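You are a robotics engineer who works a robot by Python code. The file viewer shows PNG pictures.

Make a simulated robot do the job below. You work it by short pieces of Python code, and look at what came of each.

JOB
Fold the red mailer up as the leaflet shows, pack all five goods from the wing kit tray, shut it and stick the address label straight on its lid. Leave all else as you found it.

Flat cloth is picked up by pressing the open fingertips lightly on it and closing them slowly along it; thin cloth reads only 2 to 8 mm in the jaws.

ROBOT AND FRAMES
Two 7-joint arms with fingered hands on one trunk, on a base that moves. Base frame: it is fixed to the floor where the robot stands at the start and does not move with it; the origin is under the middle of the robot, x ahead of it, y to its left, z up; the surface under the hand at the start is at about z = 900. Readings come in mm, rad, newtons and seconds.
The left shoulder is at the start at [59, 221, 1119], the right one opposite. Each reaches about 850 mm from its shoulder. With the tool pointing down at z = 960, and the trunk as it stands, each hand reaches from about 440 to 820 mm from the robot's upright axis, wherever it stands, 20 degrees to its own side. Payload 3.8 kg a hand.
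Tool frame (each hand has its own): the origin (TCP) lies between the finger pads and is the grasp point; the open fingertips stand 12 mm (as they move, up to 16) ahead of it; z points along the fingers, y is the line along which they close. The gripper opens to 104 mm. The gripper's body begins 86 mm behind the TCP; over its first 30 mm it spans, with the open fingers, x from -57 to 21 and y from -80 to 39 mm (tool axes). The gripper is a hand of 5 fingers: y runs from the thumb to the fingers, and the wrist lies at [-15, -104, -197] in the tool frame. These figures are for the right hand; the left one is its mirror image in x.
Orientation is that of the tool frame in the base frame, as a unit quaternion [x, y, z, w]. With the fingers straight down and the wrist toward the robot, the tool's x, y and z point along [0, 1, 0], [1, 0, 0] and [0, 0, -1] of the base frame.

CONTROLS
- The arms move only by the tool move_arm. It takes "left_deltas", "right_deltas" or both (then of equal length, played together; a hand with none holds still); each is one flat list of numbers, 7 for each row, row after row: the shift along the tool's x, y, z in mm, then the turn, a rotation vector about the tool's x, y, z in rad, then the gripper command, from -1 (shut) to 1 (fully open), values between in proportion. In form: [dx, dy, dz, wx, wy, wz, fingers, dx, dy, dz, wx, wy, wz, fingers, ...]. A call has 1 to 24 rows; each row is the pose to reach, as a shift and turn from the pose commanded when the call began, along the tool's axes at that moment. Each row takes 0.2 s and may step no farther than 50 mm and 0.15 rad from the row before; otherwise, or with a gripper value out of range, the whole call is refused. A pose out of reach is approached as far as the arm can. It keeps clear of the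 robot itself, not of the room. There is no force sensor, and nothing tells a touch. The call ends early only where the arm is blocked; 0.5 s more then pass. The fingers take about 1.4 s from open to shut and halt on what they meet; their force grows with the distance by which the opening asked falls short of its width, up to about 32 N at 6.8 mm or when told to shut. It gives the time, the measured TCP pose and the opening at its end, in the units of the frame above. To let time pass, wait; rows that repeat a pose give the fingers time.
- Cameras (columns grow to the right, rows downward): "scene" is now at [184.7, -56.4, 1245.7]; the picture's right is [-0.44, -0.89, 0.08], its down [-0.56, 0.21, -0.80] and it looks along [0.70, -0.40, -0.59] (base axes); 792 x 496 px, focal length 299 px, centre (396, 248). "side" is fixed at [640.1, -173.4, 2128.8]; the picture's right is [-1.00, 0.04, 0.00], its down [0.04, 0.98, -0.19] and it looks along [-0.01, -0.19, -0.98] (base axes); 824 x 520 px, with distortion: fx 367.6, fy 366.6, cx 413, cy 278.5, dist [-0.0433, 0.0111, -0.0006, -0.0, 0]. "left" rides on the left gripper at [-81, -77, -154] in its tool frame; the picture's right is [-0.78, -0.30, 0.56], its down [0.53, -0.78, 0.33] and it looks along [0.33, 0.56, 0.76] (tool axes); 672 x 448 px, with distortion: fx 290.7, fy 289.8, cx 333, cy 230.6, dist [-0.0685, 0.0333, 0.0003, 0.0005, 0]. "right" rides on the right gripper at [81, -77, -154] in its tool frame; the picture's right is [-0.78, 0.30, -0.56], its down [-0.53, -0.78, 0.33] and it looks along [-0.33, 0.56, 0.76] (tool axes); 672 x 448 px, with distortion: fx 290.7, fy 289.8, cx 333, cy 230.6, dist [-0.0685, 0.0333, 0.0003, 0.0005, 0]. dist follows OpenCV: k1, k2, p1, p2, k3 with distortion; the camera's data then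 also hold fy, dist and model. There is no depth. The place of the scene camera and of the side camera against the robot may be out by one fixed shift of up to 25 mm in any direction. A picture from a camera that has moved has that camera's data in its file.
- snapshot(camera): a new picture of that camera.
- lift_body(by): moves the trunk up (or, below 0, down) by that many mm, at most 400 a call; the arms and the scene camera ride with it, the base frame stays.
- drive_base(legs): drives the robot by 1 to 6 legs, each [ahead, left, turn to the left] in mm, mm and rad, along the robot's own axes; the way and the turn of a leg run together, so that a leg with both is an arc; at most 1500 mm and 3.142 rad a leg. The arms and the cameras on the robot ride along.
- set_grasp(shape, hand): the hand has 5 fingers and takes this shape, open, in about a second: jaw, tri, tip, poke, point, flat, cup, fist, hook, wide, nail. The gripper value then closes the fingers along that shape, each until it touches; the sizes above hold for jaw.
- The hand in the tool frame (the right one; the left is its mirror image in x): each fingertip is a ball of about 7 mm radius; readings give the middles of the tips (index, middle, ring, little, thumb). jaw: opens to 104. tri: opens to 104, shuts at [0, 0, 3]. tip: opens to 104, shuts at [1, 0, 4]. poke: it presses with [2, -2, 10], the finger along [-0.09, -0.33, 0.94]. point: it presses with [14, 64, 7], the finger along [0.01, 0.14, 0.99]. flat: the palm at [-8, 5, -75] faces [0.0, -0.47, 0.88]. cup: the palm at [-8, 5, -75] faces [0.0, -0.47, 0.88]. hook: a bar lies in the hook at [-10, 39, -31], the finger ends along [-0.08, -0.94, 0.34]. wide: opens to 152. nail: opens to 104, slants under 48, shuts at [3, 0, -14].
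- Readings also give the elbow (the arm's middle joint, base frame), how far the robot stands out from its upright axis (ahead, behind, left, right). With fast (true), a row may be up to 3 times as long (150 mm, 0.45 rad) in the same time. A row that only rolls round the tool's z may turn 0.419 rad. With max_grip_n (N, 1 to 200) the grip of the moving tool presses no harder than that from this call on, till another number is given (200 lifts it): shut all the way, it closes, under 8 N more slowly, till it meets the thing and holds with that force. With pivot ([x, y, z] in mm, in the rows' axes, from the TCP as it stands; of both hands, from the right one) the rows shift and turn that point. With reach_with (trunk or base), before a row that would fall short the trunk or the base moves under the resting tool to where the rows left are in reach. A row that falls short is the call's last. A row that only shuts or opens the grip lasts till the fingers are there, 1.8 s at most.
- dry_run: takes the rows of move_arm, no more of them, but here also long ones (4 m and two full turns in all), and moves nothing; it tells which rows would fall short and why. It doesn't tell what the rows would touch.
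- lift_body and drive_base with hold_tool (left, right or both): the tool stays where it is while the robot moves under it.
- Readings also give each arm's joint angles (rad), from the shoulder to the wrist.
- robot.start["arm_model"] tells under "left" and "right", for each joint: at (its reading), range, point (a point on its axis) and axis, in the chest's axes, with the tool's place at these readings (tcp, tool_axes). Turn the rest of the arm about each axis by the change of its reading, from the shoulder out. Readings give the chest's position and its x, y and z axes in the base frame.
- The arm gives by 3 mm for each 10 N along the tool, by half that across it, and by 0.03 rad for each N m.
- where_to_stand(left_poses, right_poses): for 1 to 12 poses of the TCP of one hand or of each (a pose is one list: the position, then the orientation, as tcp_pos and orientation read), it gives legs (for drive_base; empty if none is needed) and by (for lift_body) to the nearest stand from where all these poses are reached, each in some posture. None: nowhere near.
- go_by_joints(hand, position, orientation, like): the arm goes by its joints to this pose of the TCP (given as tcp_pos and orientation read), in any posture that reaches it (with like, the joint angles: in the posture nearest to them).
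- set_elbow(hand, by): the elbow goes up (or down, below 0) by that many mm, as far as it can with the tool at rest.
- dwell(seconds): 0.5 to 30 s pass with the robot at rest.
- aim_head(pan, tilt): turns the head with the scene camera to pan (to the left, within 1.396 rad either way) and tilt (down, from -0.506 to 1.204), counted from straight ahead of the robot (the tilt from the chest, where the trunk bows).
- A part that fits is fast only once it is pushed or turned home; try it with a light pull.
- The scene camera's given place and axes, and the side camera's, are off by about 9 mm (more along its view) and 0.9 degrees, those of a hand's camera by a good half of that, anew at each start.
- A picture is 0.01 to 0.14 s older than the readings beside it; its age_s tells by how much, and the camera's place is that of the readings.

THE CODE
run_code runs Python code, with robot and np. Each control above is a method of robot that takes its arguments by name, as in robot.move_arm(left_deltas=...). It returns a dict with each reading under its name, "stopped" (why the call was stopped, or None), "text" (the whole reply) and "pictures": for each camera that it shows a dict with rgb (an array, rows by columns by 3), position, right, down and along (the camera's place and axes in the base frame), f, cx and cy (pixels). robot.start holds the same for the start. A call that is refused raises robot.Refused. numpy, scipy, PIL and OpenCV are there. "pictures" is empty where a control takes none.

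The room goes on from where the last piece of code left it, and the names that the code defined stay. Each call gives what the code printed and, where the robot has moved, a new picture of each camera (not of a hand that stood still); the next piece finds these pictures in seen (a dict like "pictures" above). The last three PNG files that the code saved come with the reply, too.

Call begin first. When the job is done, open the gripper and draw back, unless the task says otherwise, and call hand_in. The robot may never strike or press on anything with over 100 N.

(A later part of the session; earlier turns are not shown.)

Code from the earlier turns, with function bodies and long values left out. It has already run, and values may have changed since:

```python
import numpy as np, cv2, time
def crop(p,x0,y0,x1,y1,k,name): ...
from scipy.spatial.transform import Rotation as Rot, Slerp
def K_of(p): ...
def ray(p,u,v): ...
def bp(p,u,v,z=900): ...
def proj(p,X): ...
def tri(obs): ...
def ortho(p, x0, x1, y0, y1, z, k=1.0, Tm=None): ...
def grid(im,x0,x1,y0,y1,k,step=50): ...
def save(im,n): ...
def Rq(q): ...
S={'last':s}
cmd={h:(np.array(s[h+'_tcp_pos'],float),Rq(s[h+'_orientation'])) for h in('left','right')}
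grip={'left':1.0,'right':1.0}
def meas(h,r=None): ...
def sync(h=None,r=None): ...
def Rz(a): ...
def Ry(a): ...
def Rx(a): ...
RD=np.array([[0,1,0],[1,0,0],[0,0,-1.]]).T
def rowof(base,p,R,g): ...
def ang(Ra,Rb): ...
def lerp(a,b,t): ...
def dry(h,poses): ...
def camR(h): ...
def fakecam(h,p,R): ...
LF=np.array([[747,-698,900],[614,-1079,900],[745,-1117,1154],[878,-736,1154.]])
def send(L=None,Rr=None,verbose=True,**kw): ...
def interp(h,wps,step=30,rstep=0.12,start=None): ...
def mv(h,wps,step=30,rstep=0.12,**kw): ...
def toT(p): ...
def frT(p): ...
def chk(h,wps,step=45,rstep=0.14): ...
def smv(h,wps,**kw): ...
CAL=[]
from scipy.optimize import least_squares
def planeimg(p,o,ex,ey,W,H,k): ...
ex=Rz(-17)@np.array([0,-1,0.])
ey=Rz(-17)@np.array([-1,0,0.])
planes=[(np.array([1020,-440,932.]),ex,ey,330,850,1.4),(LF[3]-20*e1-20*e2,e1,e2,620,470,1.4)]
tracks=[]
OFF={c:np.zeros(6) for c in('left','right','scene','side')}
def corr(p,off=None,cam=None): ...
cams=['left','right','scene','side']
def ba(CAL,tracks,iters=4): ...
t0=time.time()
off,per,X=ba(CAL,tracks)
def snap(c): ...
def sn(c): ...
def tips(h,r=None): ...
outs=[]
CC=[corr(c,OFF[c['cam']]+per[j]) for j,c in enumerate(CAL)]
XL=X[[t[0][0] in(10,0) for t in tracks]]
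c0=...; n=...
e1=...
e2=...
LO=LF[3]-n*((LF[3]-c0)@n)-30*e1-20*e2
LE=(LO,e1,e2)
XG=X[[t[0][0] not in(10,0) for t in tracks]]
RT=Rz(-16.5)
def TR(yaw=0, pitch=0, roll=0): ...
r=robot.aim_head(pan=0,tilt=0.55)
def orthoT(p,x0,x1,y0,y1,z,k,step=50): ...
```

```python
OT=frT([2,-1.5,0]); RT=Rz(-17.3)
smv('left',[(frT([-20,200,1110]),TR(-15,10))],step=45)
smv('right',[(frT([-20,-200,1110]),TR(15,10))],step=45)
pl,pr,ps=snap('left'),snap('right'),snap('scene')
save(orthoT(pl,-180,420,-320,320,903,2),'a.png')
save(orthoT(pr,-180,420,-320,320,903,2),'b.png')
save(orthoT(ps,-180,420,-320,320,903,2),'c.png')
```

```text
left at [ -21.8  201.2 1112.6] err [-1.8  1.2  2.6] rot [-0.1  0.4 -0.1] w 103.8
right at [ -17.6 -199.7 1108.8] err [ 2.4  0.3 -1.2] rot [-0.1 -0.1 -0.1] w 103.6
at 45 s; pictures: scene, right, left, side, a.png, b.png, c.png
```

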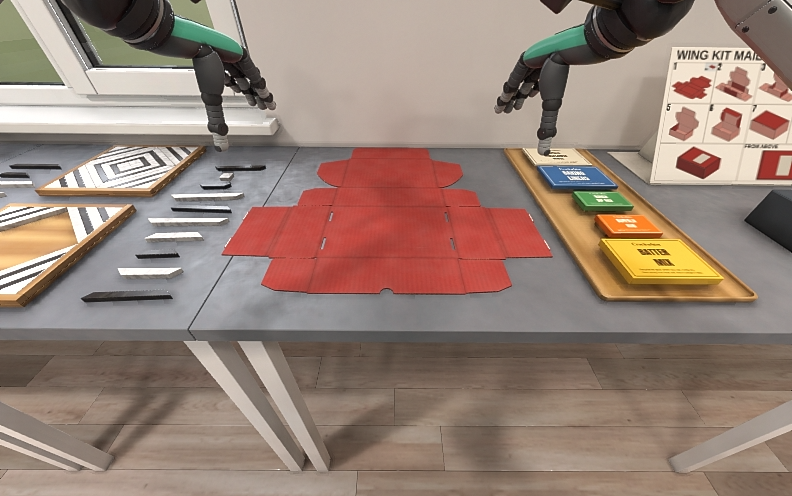

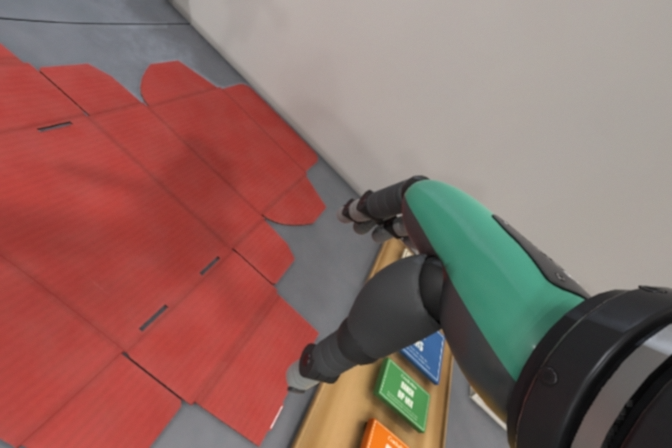

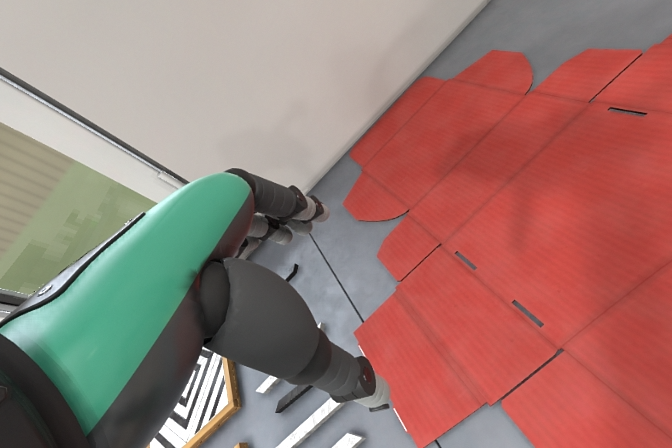

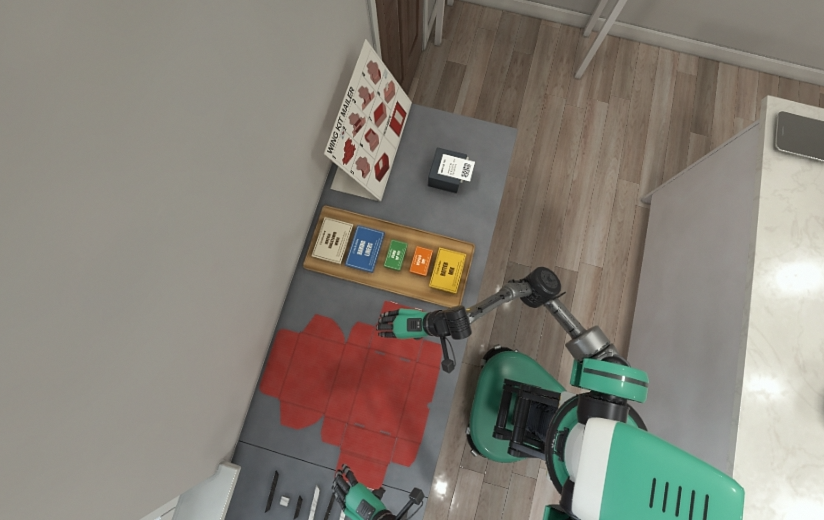

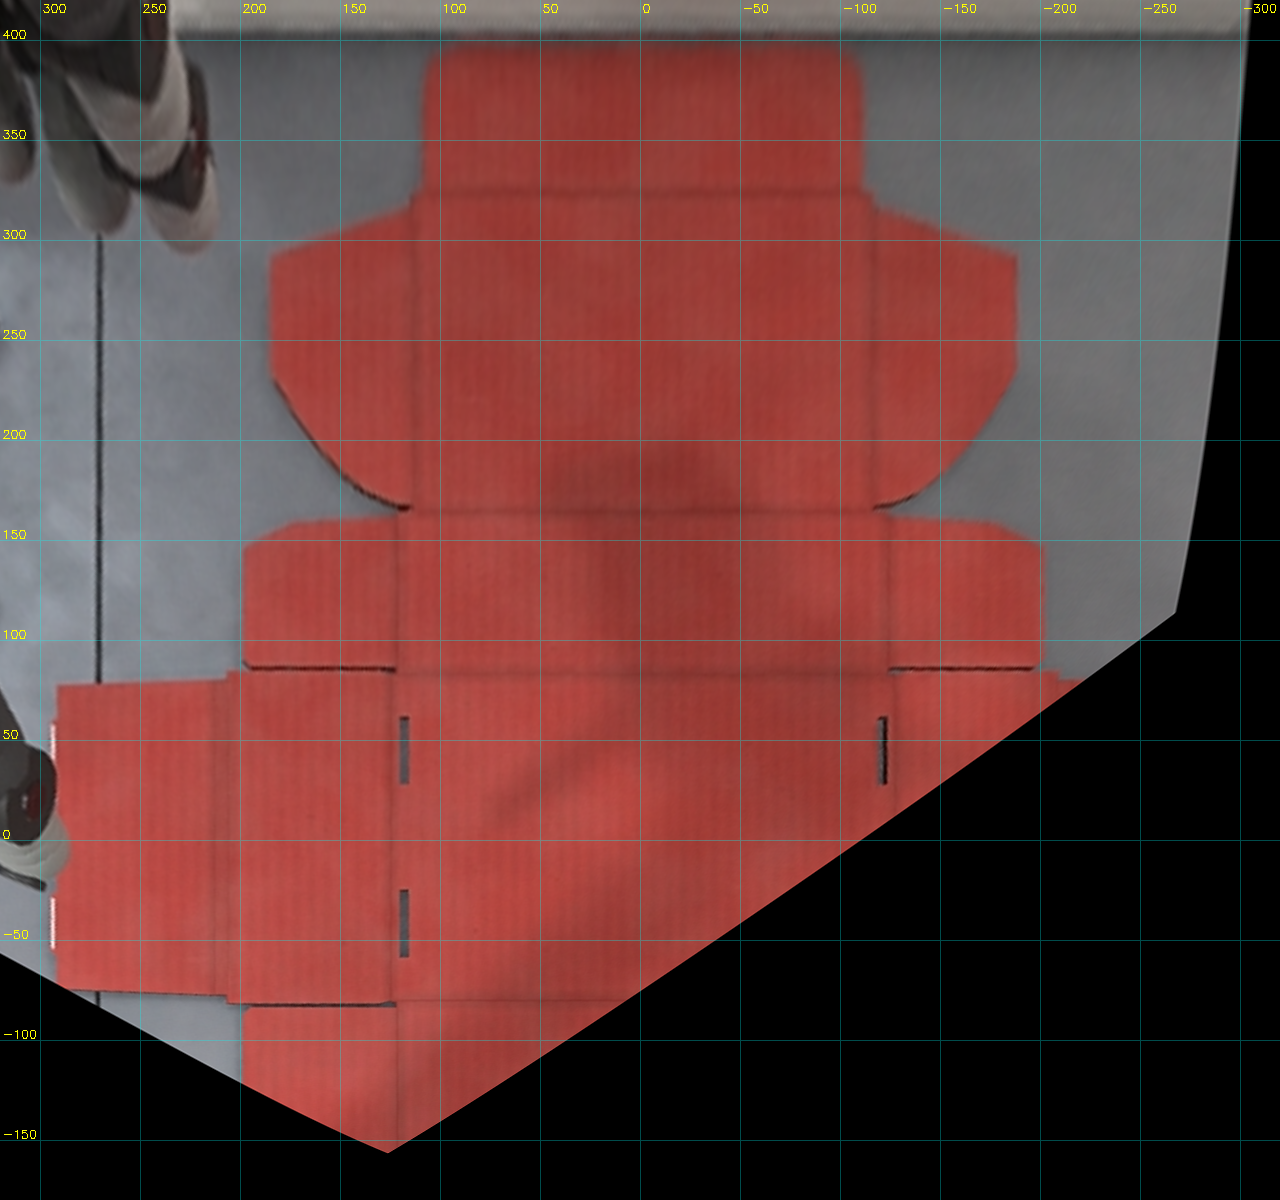

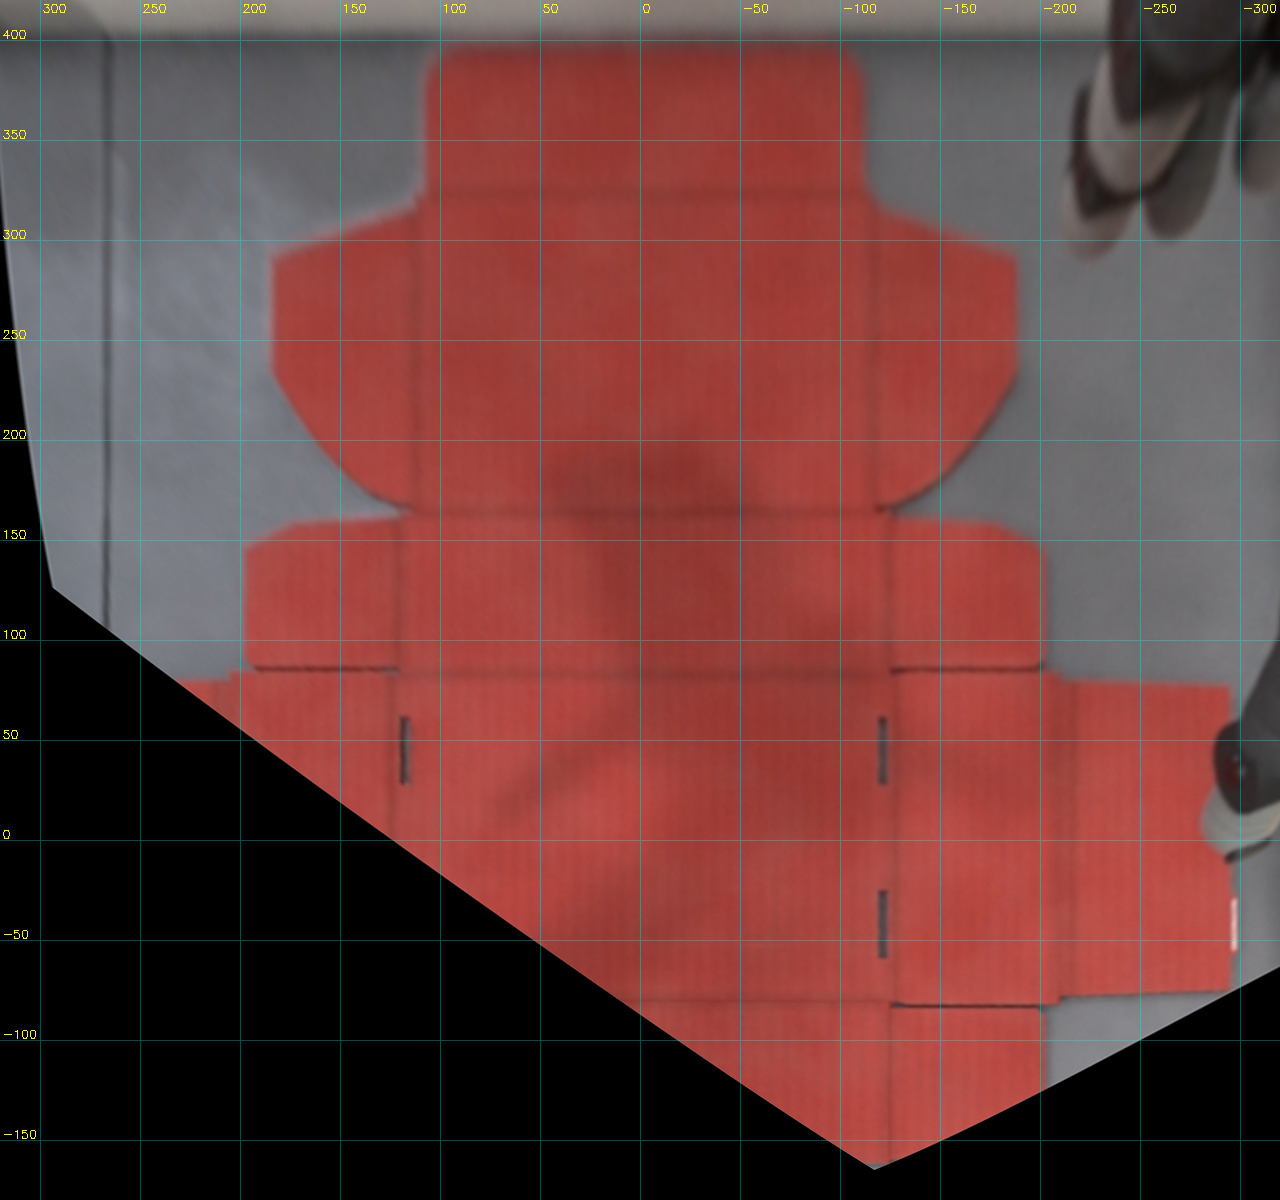

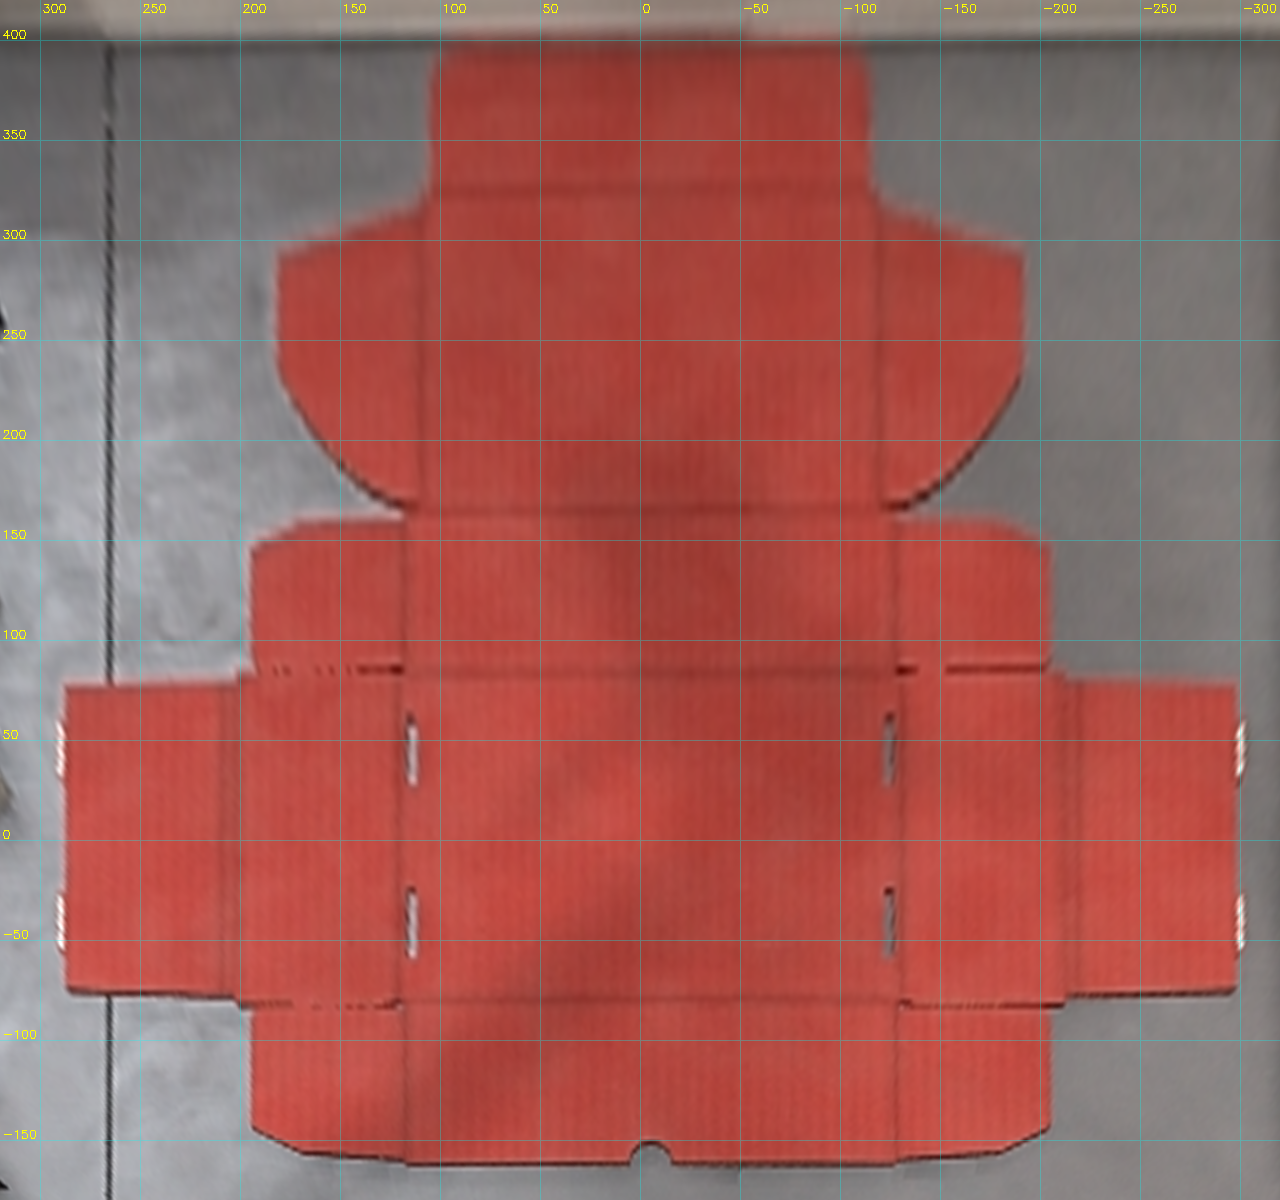

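```python
OT=frT([1.5,-1.5,0])
smv('left',[(frT([-60,300,1110]),TR(-15,10))],step=45)
print(toT(ps['position']))
smv('right',[(frT([-200,-100,1150]),TR(60,10)),(frT([-250,20,1170]),TR(90,0))],step=45)
r=robot.aim_head(pan=0,tilt=0.1); S['last']=r
def setshape(h,sh):
    r=robot.set_grasp(shape=sh,hand=h); S['last']=r; grip[h]=1.0; return r
def setgrip(h,g,n=1,**kw):
    q=[(cmd[h][0],cmd[h][1],g)]*n
    return send(q,None,**kw) if h=='left' else send(None,q,**kw)
def handview(h,pic,k=3,x=0,y0=-130,y1=120,z0=-200,z1=30):
    p,R=meas(h)
    im=planeimg(pic,p+R@np.array([x,y1,z0]),-R[:,1],R[:,2],int((y1-y0)*k),int((z1-z0)*k),k)[0]
    ov=im.copy()
    for y in range(-200,200,20): cv2.line(ov,(int((y1-y)*k),0),(int((y1-y)*k),im.shape[0]),(0,255,255) if y else (255,255,0),1)
    for z in range(-200,40,20): cv2.line(ov,(0,int((z-z0)*k)),(im.shape[1],int((z-z0)*k)),(0,255,255) if z else (255,255,0),1)
    im=cv2.addWeighted(im,0.75,ov,0.25,0)
    for t in np.array(S['last'][h+'_fingertips'])[[0,4]]:
        cv2.circle(im,(int((y1-t[1])*k),int((t[2]-z0)*k)),int(7*k),(255,0,0),1)
    return im
ims=[]
for sh,gs in(('jaw',[1,-1]),('nail',[-0.2,-0.7])):
    setshape('right',sh)
    for g in gs:
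        setgrip('right',g,verbose=False); pic=snap('scene'); ims.append(handview('right',pic,k=2.6))
        print(sh,g,S['last']['right_width'],S['last']['right_fingertips'])
save(np.vstack([np.hstack(ims[:2]),np.hstack(ims[2:])]),'a.png')
```

```text
left at [ -61.7  300.6 1111.1] err [-1.7  0.6  1.1] rot [-0.2  0.1 -0.1] w 103.8
[-465.994  -14.889 1258.277]
right at [-247.7   20.5 1169.5] err [ 2.3  0.5 -0.5] rot [ 0.1  0.1 -0.1] w 103.6
jaw 1 103.6 [[5.9, 57.9, 3.0], [-11.6, 58.8, 4.3], [-27.7, 59.1, 0.0], [-42.8, 57.1, -18.8], [0.3, -59.2, 1.6]]
jaw -1 0.1 [[5.7, 4.0, 4.9], [-11.1, 2.9, 4.4], [-27.3, 3.6, -0.3], [-41.3, 5.8, -11.9], [-0.3, -6.6, 2.9]]
nail -0.2 41.5 [[2.4, 28.3, -14.1], [-9.4, -4.0, -47.0], [-25.0, -7.7, -55.0], [-36.5, -8.2, -61.9], [1.1, -27.8, -15.3]]
nail -0.7 14.9 [[2.5, 13.9, -14.7], [-9.4, -4.0, -47.0], [-25.0, -7.7, -55.0], [-36.2, -8.4, -60.7], [2.8, -14.9, -16.9]]
at 60 s; pictures: scene, right, left, side, a.png
```

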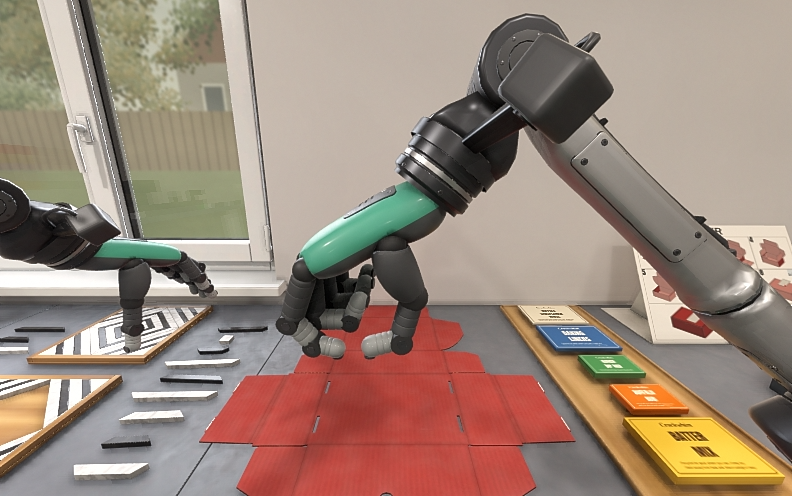

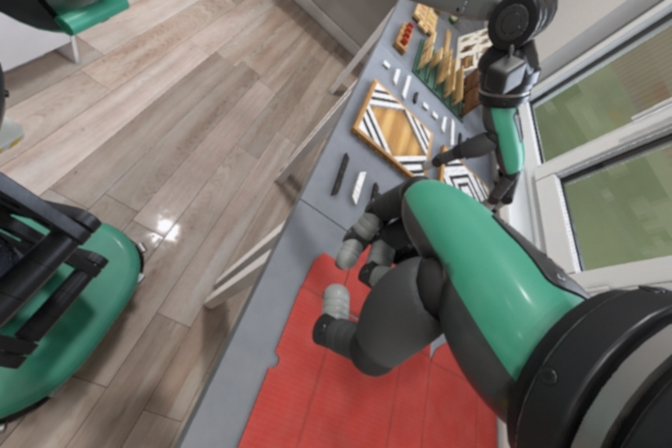

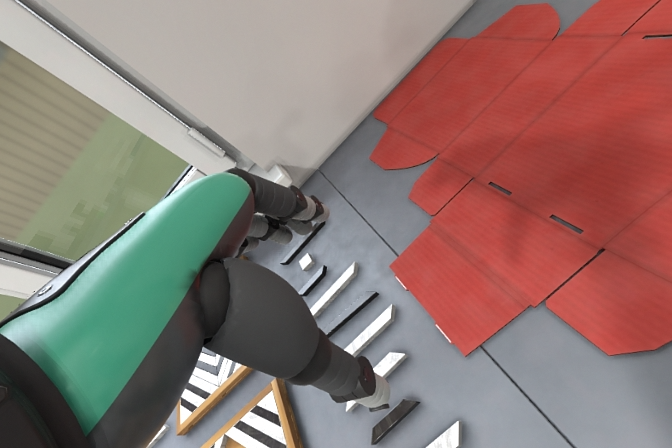

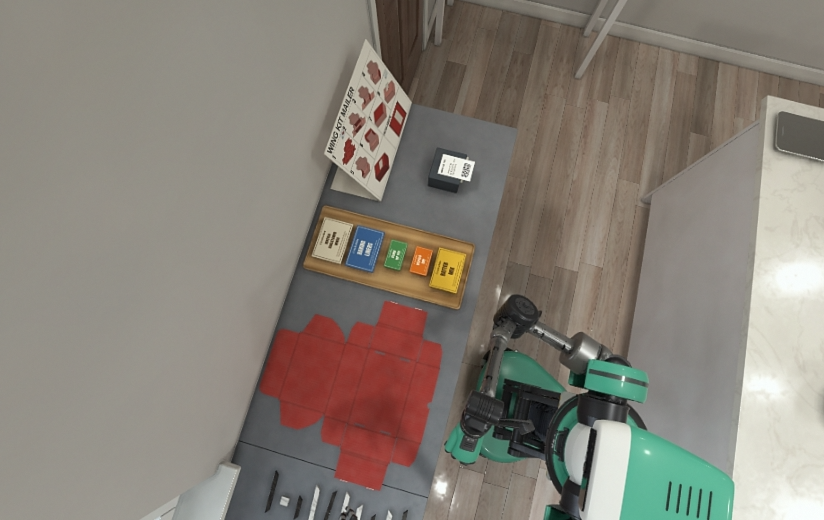

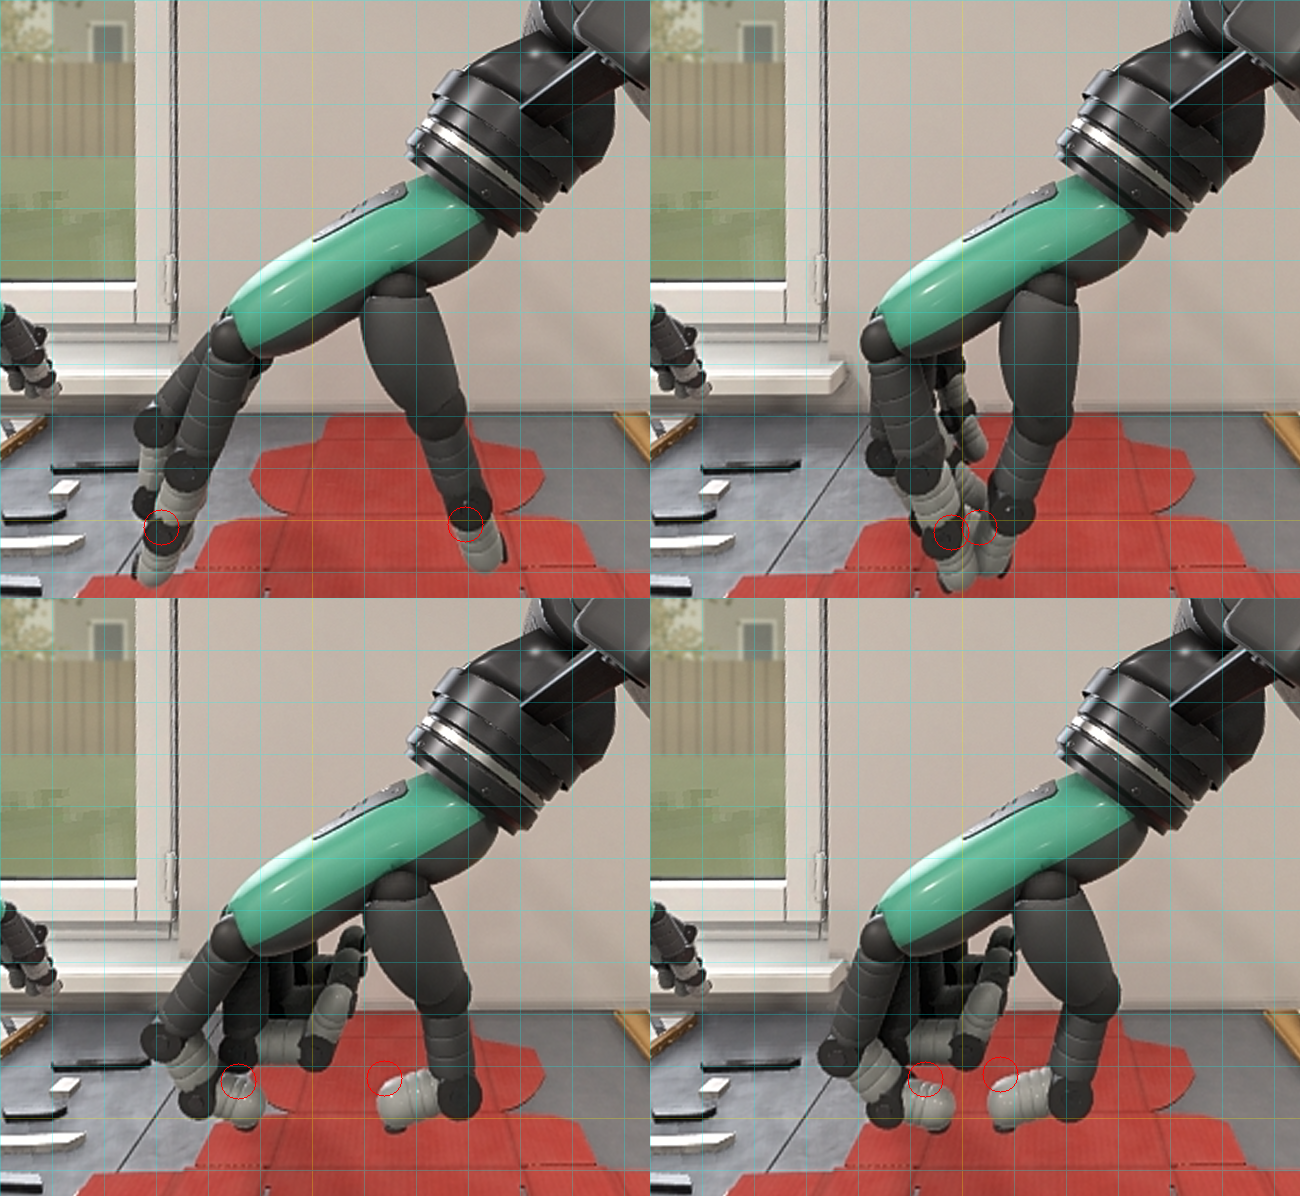

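```python
near=snap('scene'); near_tips=tips('right')[[0,4]]
crop(near,290,300,430,380,7,'b.png')
smv('right',[(frT([-200,-100,1150]),TR(60,10)),(frT([-150,-330,1200]),TR(15,10))],step=45)
def matchplane(ref,pic,pl,n=60,w=16,sr=24,thr=0.8,maskf=None):
    a,uva=planeimg(ref,*pl); b,_=planeimg(pic,*pl)
    ga,gb=[cv2.GaussianBlur(i[...,0].astype(np.float32)-0.0*i[...,1] if False else i[...,1].astype(np.float32),(0,0),2.0) for i in(a,b)]
    m=cv2.erode((a.sum(2)>0).astype(np.uint8),np.ones((45,45))); out=[]
    for x,y in cv2.goodFeaturesToTrack(ga,n,0.02,16,mask=m,blockSize=11)[:,0].astype(int):
        if x<w+sr or y<w+sr or x>=ga.shape[1]-w-sr or y>=ga.shape[0]-w-sr: continue
        res=cv2.matchTemplate(gb[y-w-sr:y+w+sr+1,x-w-sr:x+w+sr+1],ga[y-w:y+w+1,x-w:x+w+1],cv2.TM_CCOEFF_NORMED)
        _,mx,_,(i,j)=cv2.minMaxLoc(res)
        if mx>thr and 0<i<res.shape[1]-1 and 0<j<res.shape[0]-1:
            da=0.5*(res[j,i-1]-res[j,i+1])/(res[j,i-1]-2*mx+res[j,i+1]-1e-9); db=0.5*(res[j-1,i]-res[j+1,i])/(res[j-1,i]-2*mx+res[j+1,i]-1e-9)
            P=pl[0]+x/pl[5]*pl[1]+y/pl[5]*pl[2]; Q=pl[0]+(x+i+da-sr)/pl[5]*pl[1]+(y+j+db-sr)/pl[5]*pl[2]
            out.append(np.r_[P,proj(pic,Q)[0]])
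    return out
tabpl=(frT([440,350,902]),-RT[:,1],-RT[:,0],980,900,1.4)
leafpl=(LE[0],LE[1],LE[2],660,470,1.4)
SC=[]
for pan,tilt in((0,0.1),(0,0.55),(0,0.9),(-0.5,0.6),(0.3,0.6)):
    S['last']=robot.aim_head(pan=pan,tilt=tilt); p=snap('scene')
    m=matchplane(pl,p,tabpl)+matchplane(pr,p,tabpl)+matchplane(CC[10],p,leafpl,n=40)
    m=np.array(m); SC.append((p['raw'],m))
    f=lambda o:(proj(corr(p['raw'],o),m[:,:3])-m[:,3:]).ravel()
    r_=least_squares(f,OFF['scene'],loss='cauchy',f_scale=0.4)
    q=corr(p['raw'],r_.x)
    print(pan,tilt,len(m),r_.x.round(1),'shift in T',((q['position']-p['raw']['position'])@RT).round(1),np.median(abs(r_.fun)).round(2))
print(proj(near,near_tips),proj(near['raw'],near_tips))
```

```text
right at [-147.3 -328.6 1199. ] err [ 2.7  1.4 -1. ] rot [0.1 0.2 0.1] w 15.1
0 0.1 49 [ -0.7 -14.1  -7.5  -5.7  16.3   3.1] shift in T [-3.6  0.6 15.6] 0.15
0 0.55 54 [ -0.7  -7.5 -14.9  -5.1  16.4   2.1] shift in T [-6.3  0.7 15.5] 0.14
0 0.9 32 [ -2.3   1.1 -18.5  -2.6  18.3   3.1] shift in T [-9.9  2.2 15.7] 0.22
-0.5 0.6 51 [  2.8  -6.5 -15.9  -4.8  17.8   1.1] shift in T [-7.2  2.  15.8] 0.13
0.3 0.6 34 [ -6.6  -6.  -13.7  -2.8  20.9   3.3] shift in T [-7.3  3.9 14.1] 0.19
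[[329.593 337.723]
 [366.853 335.523]] [[334.109 335.195]
 [373.481 333.1  ]]
at 69 s; pictures: scene, right, side, b.png
```

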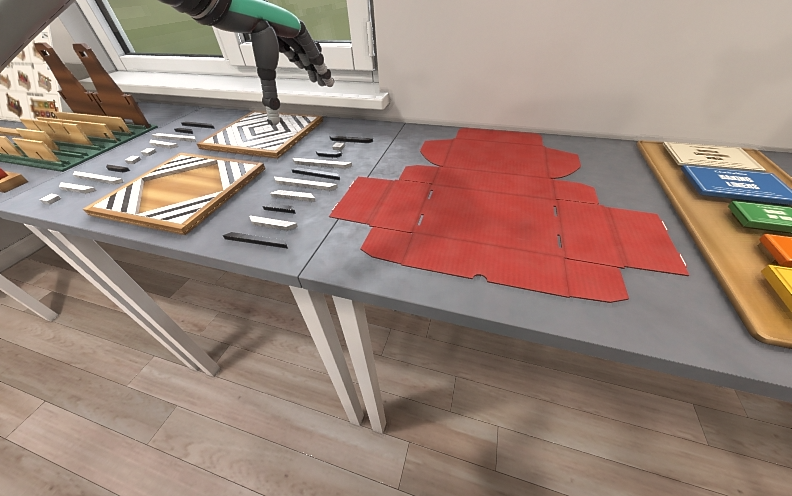

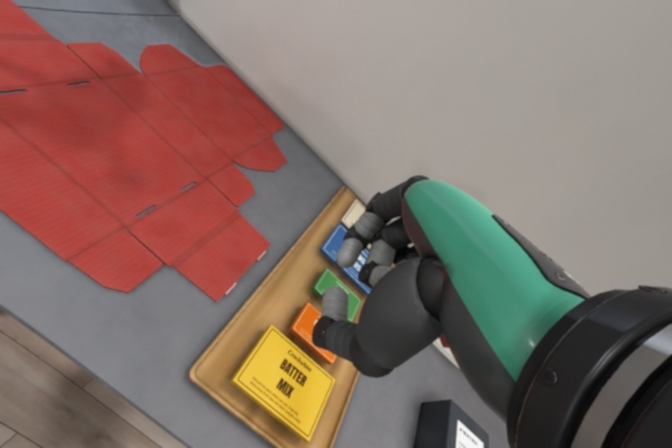

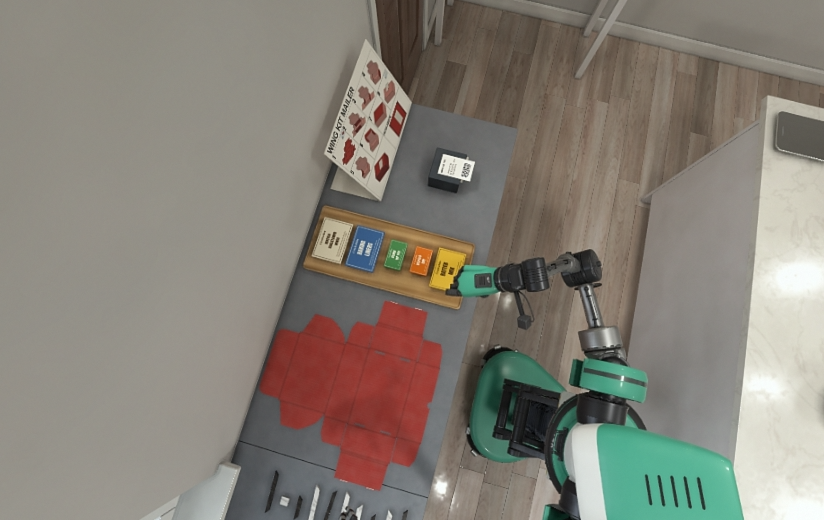

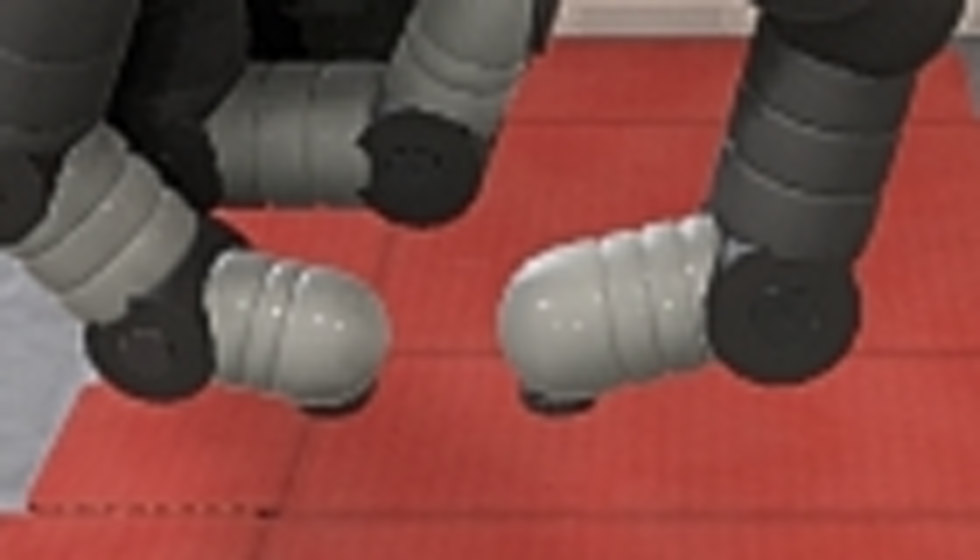

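```python
SH=np.zeros(3)
_corr=corr
def fsc(x):
    out=[]
    for raw,m in SC+[(near['raw'],np.c_[near_tips,[[336,347],[370.3,346]]])]:
        q=_corr(raw,x[:6]); q['position']=q['position']+x[6:]
        out.append((proj(q,m[:,:3])-m[:,3:]).ravel())
    return np.r_[np.concatenate(out),x[:3]*0.03]
r_=least_squares(fsc,np.r_[0,0,-7,-5,17,2,0,0,14.],loss='cauchy',f_scale=0.5)
print(r_.x.round(1),np.median(abs(r_.fun)),r_.fun[-7:-3])
OFF['scene']=r_.x[:6]; SH=r_.x[6:]
def corr(p,off=None,cam=None):
    q=_corr(p,off,cam)
    if (cam or p['cam'])=='scene': q['position']=q['position']+SH
    return q
# ---- box model. Box frame: origin mid floor, z=0 is board's middle
ZB=901.3
BOX=dict(x=0,y=0,yaw=0,F=0,B=0,L=0,T=0,FL=0,FR=0,BL=0,BR=0,SL=0,SR=0,IL=0,IR=0,JL=0,JR=0,WL=0,WR=0,z=0,tilt=0,roll=0)
def H(R=np.eye(3),t=(0,0,0)):
    M=np.eye(4);M[:3,:3]=R;M[:3,3]=t;return M
def frames(b=None):
    b={**BOX,**(b or {})}
    W=H(RT,OT)@H(Rz(b['yaw'])@Ry(b['tilt'])@Rx(b['roll']),(b['x'],b['y'],ZB+b['z']))
    # each panel's frame: x away from its hinge, y along hinge, z = inside face
    def ch(P,t,yaw,a): return P@H(Rz(yaw),t)@H(Ry(-a))
    f={'0':W}
    f['F']=ch(W,(-81.5,0,0),180,b['F']); f['B']=ch(W,(81.5,0,0),0,b['B'])
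    f['FL']=ch(f['F'],(0,-123,0),-90,b['FL']); f['FR']=ch(f['F'],(0,123,0),90,b['FR'])
    f['BL']=ch(f['B'],(0,123,0),90,b['BL']); f['BR']=ch(f['B'],(0,-123,0),-90,b['BR'])
    f['L']=ch(f['B'],(81,0,0),0,b['L']); f['T']=ch(f['L'],(159,0,0),0,b['T'])
    f['WL']=ch(f['L'],(0,115,0),90,b['WL']); f['WR']=ch(f['L'],(0,-115,0),-90,b['WR'])
    for s_,sg in(('L',1),('R',-1)):
        f['S'+s_]=ch(W,(0,125.5*sg,0),90*sg,b['S'+s_]); f['J'+s_]=ch(f['S'+s_],(82,0,0),0,b['J'+s_]); f['I'+s_]=ch(f['J'+s_],(7.5,0,0),0,b['I'+s_])
    return f
def mir(P): return [(a,-b_) for a,b_ in P]
ear=[(0,3),(74,3),(77,7),(77,63),(52,75),(0,79)]
wing=[(0,2),(15,5),(30,14),(45,29),(60,50),(72,72),(72,128),(0,152)]
POLY={'0':[(-81.5,-125.5),(81.5,-125.5),(81.5,125.5),(-81.5,125.5)],
 'F':[(0,-123),(81,-123),(81,-11),(72,-6),(70,0),(72,6),(81,11),(81,123),(0,123)],'B':[(0,-123),(81,-123),(81,123),(0,123)],
 'FL':ear,'FR':mir(ear),'BL':mir(ear),'BR':ear,'L':[(0,-115),(159,-115),(159,115),(0,115)],
 'T':[(0,-110),(62,-110),(71,-106),(75,-97),(75,97),(71,106),(62,110),(0,110)],'WL':mir(wing),'WR':wing}
for s_ in 'LR':
    POLY['S'+s_]=[(0,-83),(82,-83),(82,83),(0,83)];POLY['J'+s_]=[(0,-79),(7.5,-79),(7.5,79),(0,79)]
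    POLY['I'+s_]=[(0,-79),(78,-76.5),(78,-57),(81,-56),(81,-31),(78,-30),(78,30),(81,31),(81,56),(78,57),(78,76.5),(0,79)]
def pp(name,a,b_,c=0,b=None,f=None):
    f=f or frames(b); return (f[name]@np.array([a,b_,c,1.]))[:3]
def overlay(pic,b=None,k=2,box=None,only=None,pts=None,th=1):
    im=cv2.resize(pic['rgb'],None,fx=k,fy=k,interpolation=cv2.INTER_CUBIC); f=frames(b)
    for n,P in POLY.items():
        if only and n not in only: continue
        Q=[]
        for i in range(len(P)):
            a_,c_=np.array(P[i],float),np.array(P[(i+1)%len(P)],float)
            Q+=[a_+(c_-a_)*t for t in np.linspace(0,1,6)[:-1]]
        Q=np.array(Q); X_=(f[n]@np.c_[Q,np.zeros(len(Q)),np.ones(len(Q))].T).T[:,:3]
        d=X_-pic['position']; zc=d@pic['along']; ok=(zc>20)&(np.hypot(d@pic['right'],d@pic['down'])<1.8*zc)
        u=(proj(pic,X_)+0.5)*k-0.5
        for i in range(len(u)):
            j=(i+1)%len(u)
            if ok[i] and ok[j]: cv2.line(im,tuple((u[i]*16).astype(int).tolist()),tuple((u[j]*16).astype(int).tolist()),(0,255,255),th,cv2.LINE_AA,4)
    if pts is not None:
        for u in (proj(pic,pts)+0.5)*k-0.5: cv2.circle(im,(int(u[0]),int(u[1])),3,(255,255,0),-1)
    if box: im=im[int(box[1]*k):int(box[3]*k),int(box[0]*k):int(box[2]*k)]
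    return im
S['last']=robot.aim_head(pan=0,tilt=0.65)
save(overlay(snap('scene'),k=3,box=(190,90,590,290)),'a.png'); save(overlay(pl,k=2,box=(300,0,672,448)),'b.png')
```

```text
[ 1.9  5.4  2.  -3.1 16.5  2.4 -3.7  4.  19.5] 0.20970008881386093 [-3.482  0.941  0.403 -0.306]
at 71 s; pictures: scene, side, a.png, b.png
```

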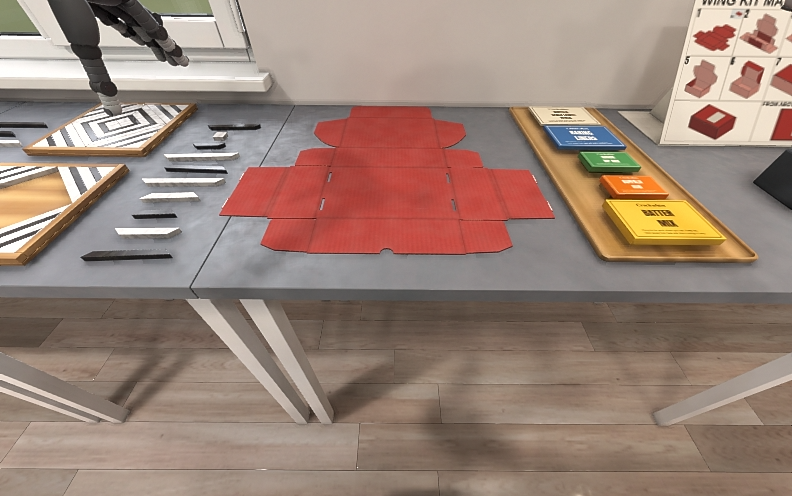

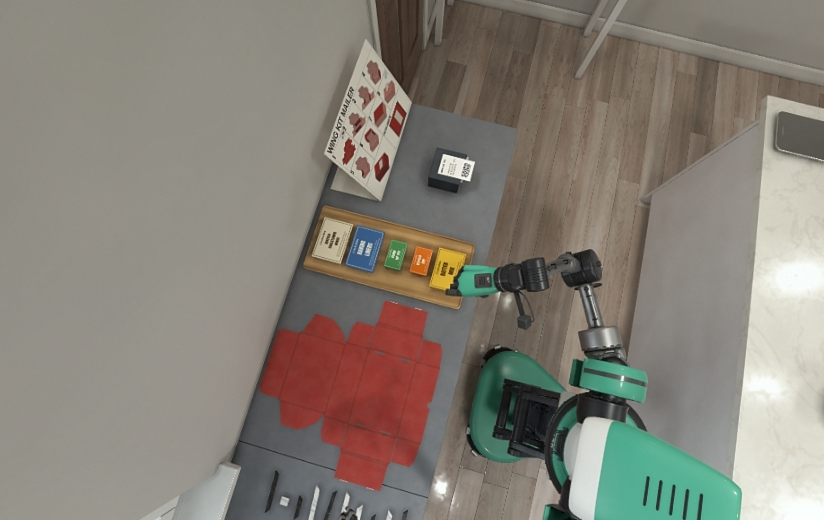

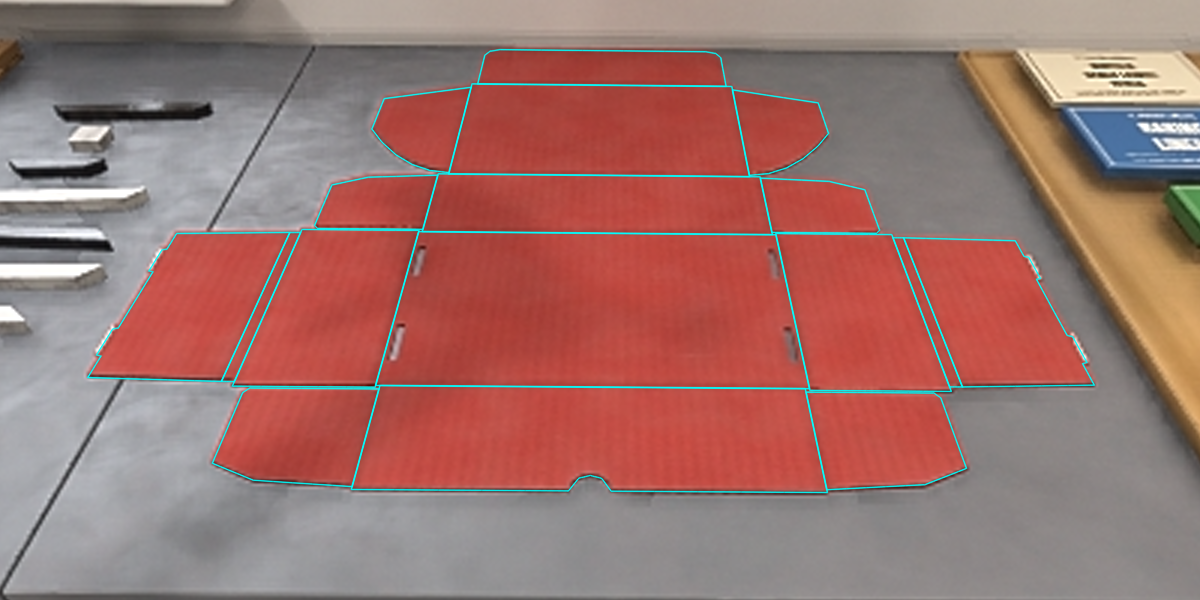

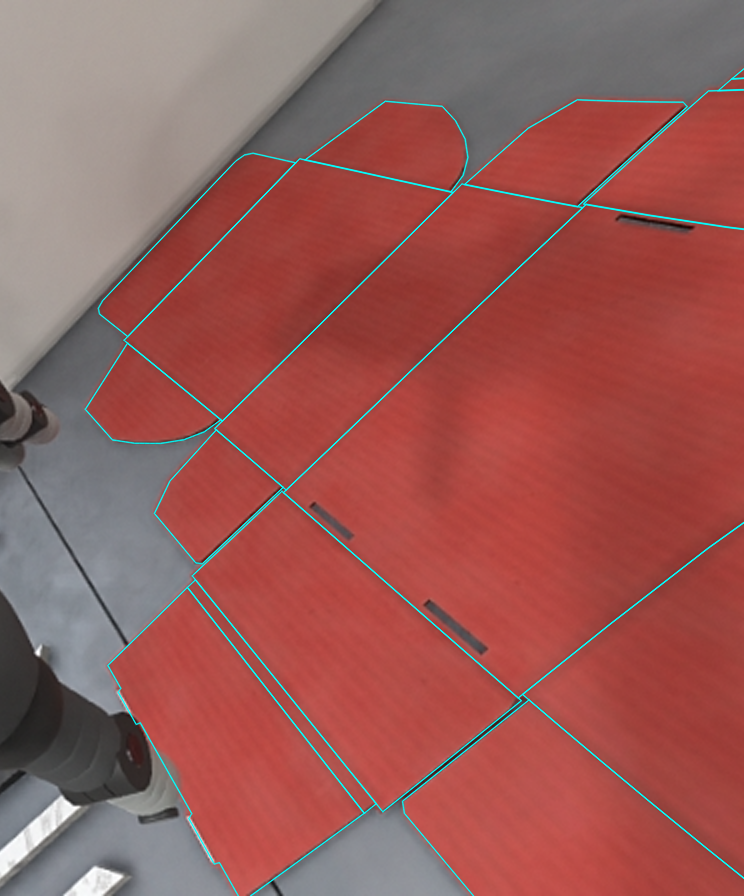

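```python
def ft(h): return np.array(S['last'][h+'_fingertips'])
def st(h):
    p,R=meas(h); return 'cmd %s err %s tips %s'%(toT(cmd[h][0]).round(1),(RT.T@(p-cmd[h][0])).round(1),ft(h)[[0,1,4]].tolist())
RL=TR(-80,0)
smv('left',[(frT([0,70,1000]),RL,-1)],step=45)
mv('left',[(frT([0,70,925]),RL)])
for z in(920,917,915,913,911,909):
    mv('left',[(frT([0,70,z]),RL)],verbose=False); print(st('left'))
print(S['last']['text'])
```

```text
left at [ -1.2  70.4 999.7] err [-1.2  0.4 -0.3] rot [-0.1  0.2 -0.3] w 0.0
left at [  1.7  70.3 925.7] err [1.7 0.3 0.7] rot [-0.1  0.2 -0.2] w 0.0
cmd [  0.  70. 920.] err [0.8 0.7 0.5] tips [[-5.8, 5.9, 4.9], [7.7, 3.0, 3.0], [0.6, 2.5, 1.3]]
cmd [  0.  70. 917.] err [ 1.1  0.6 -0.9] tips [[-5.8, 5.9, 4.9], [7.7, 3.0, 3.0], [0.6, 2.5, 1.3]]
cmd [  0.  70. 915.] err [-0.1 -0.5  0.8] tips [[-5.8, 5.9, 4.9], [7.7, 3.0, 3.0], [0.6, 2.5, 1.3]]
cmd [  0.  70. 913.] err [-0.1 -0.6  2.7] tips [[-5.8, 5.9, 4.9], [7.7, 3.0, 3.0], [0.6, 2.5, 1.3]]
cmd [  0.  70. 911.] err [-0.1 -0.7  4.6] tips [[-5.8, 5.9, 4.9], [7.7, 3.0, 3.0], [0.6, 2.5, 1.3]]
cmd [  0.  70. 909.] err [-0.1 -0.7  6.6] tips [[-5.8, 5.9, 4.9], [7.7, 3.0, 3.0], [0.6, 2.5, 1.3]]
time_s: 77.2
left_tcp_pos: [768.0, 22.3, 915.6]
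left_orientation: [0.998, -0.065, 0.0, 0.004]
left_width: 0.0
left_shape: jaw
left_fingertips: [[-5.8, 5.9, 4.9], [7.7, 3.0, 3.0], [27.2, 3.7, -0.5], [43.1, 5.6, -11.1], [0.6, 2.5, 1.3]]
left_joint angles: [1.531, 0.33, -1.131, 0.812, 1.723, -1.344, -1.025]
left_elbow: [532.0, 315.8, 1077.4]
right_tcp_pos: [508.1, -313.1, 1198.6]
right_orientation: [0.717, 0.691, 0.059, 0.063]
right_width: 15.1
right_shape: nail
right_fingertips: [[2.8, 15.1, -12.7], [-9.4, -4.0, -47.0], [-25.0, -7.7, -55.0], [-35.9, -7.6, -62.2], [1.5, -15.1, -15.1]]
right_joint angles: [1.592, 1.204, -0.609, 1.831, 1.461, -1.609, 0.295]
right_elbow: [152.9, -383.7, 1133.7]
left joints allow a turn about the tool's z of: [0.175, -2.793]
trunk travel left (down, up): [-207.0, 250.0]
robot x, y, heading: [123.6, 135.7, -0.287]
stands out: [716.0, 351.0, 366.0, 562.0]
chest position: [139.0, 130.0, 1133.1]
chest axes: [[0.9451, -0.2832, -0.1629], [0.287, 0.9579, 0.0], [0.156, -0.0468, 0.9866]]
head pan, tilt: [0.002, 0.649]
at 77 s; pictures: scene, left, side
```

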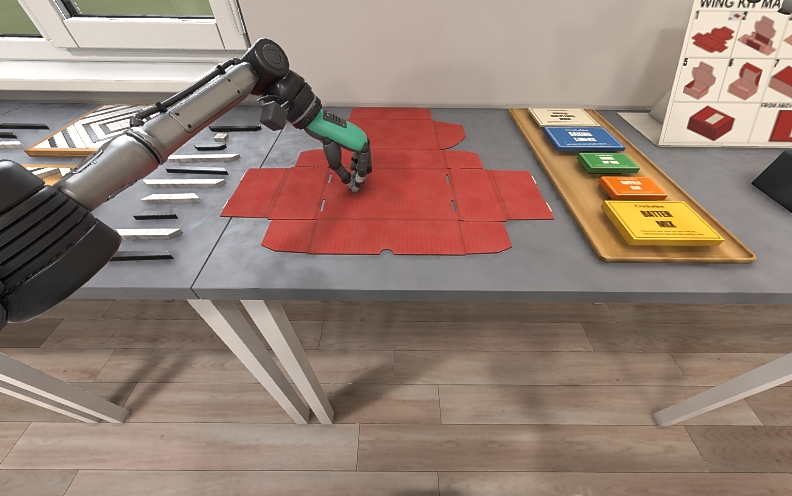

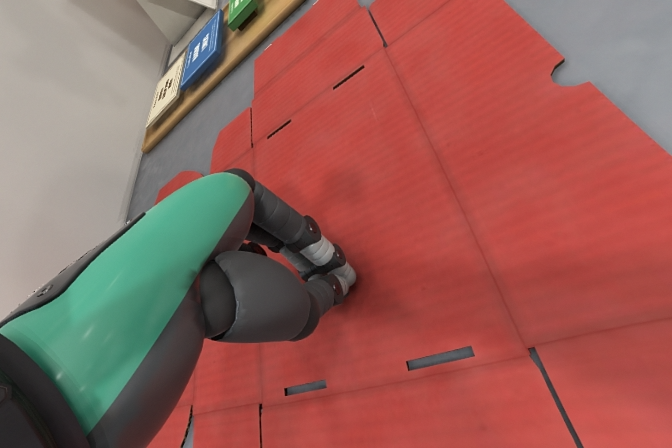

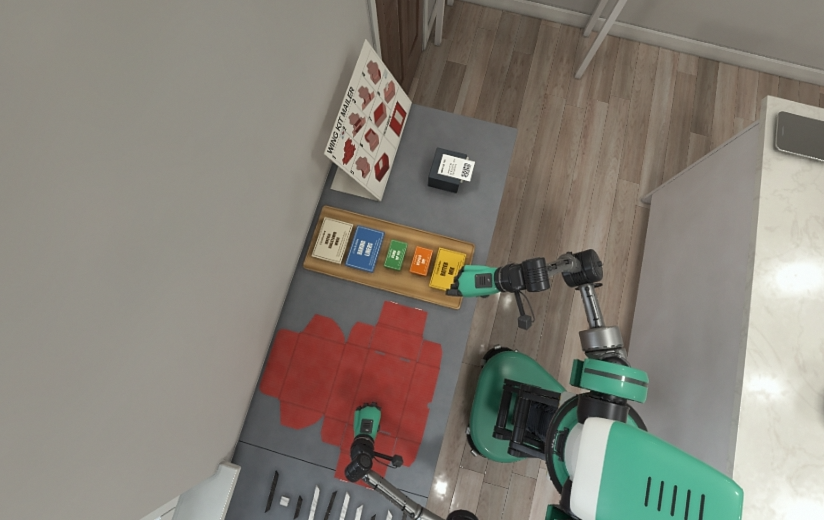

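```python
mv('left',[(frT([0,70,911.5]),RL)],verbose=False)
smv('right',[(frT([-160,-100,1050]),TR(0,0)),(frT([-160,-55,950]),TR(0,0))],step=45)
ims=[]
for g in(0.6,0.3,0.1,-0.1):
    setgrip('right',g,verbose=False); pic=snap('left'); ims.append(handview('right',pic,k=3,y0=-90,y1=80,z0=-90,z1=25))
    print(g,S['last']['right_width'],ft('right')[[0,4]].tolist())
save(np.vstack([np.hstack(ims[:2]),np.hstack(ims[2:])]),'a.png')
```

```text
right at [-159.5  -56.4  947.3] err [ 0.5 -1.4 -2.7] rot [ 0.  -0.2  0.1] w 15.1
0.6 85.1 [[-0.1, 48.8, 4.0], [0.0, -48.9, 3.3]]
0.3 69.6 [[1.1, 32.6, 1.2], [1.2, -33.7, 2.0]]
0.1 59.0 [[-0.4, 35.3, -6.5], [-0.4, -36.4, -4.8]]
-0.1 46.4 [[1.1, 29.6, -13.8], [0.9, -30.2, -14.1]]
at 84 s; pictures: scene, right, side, a.png
```

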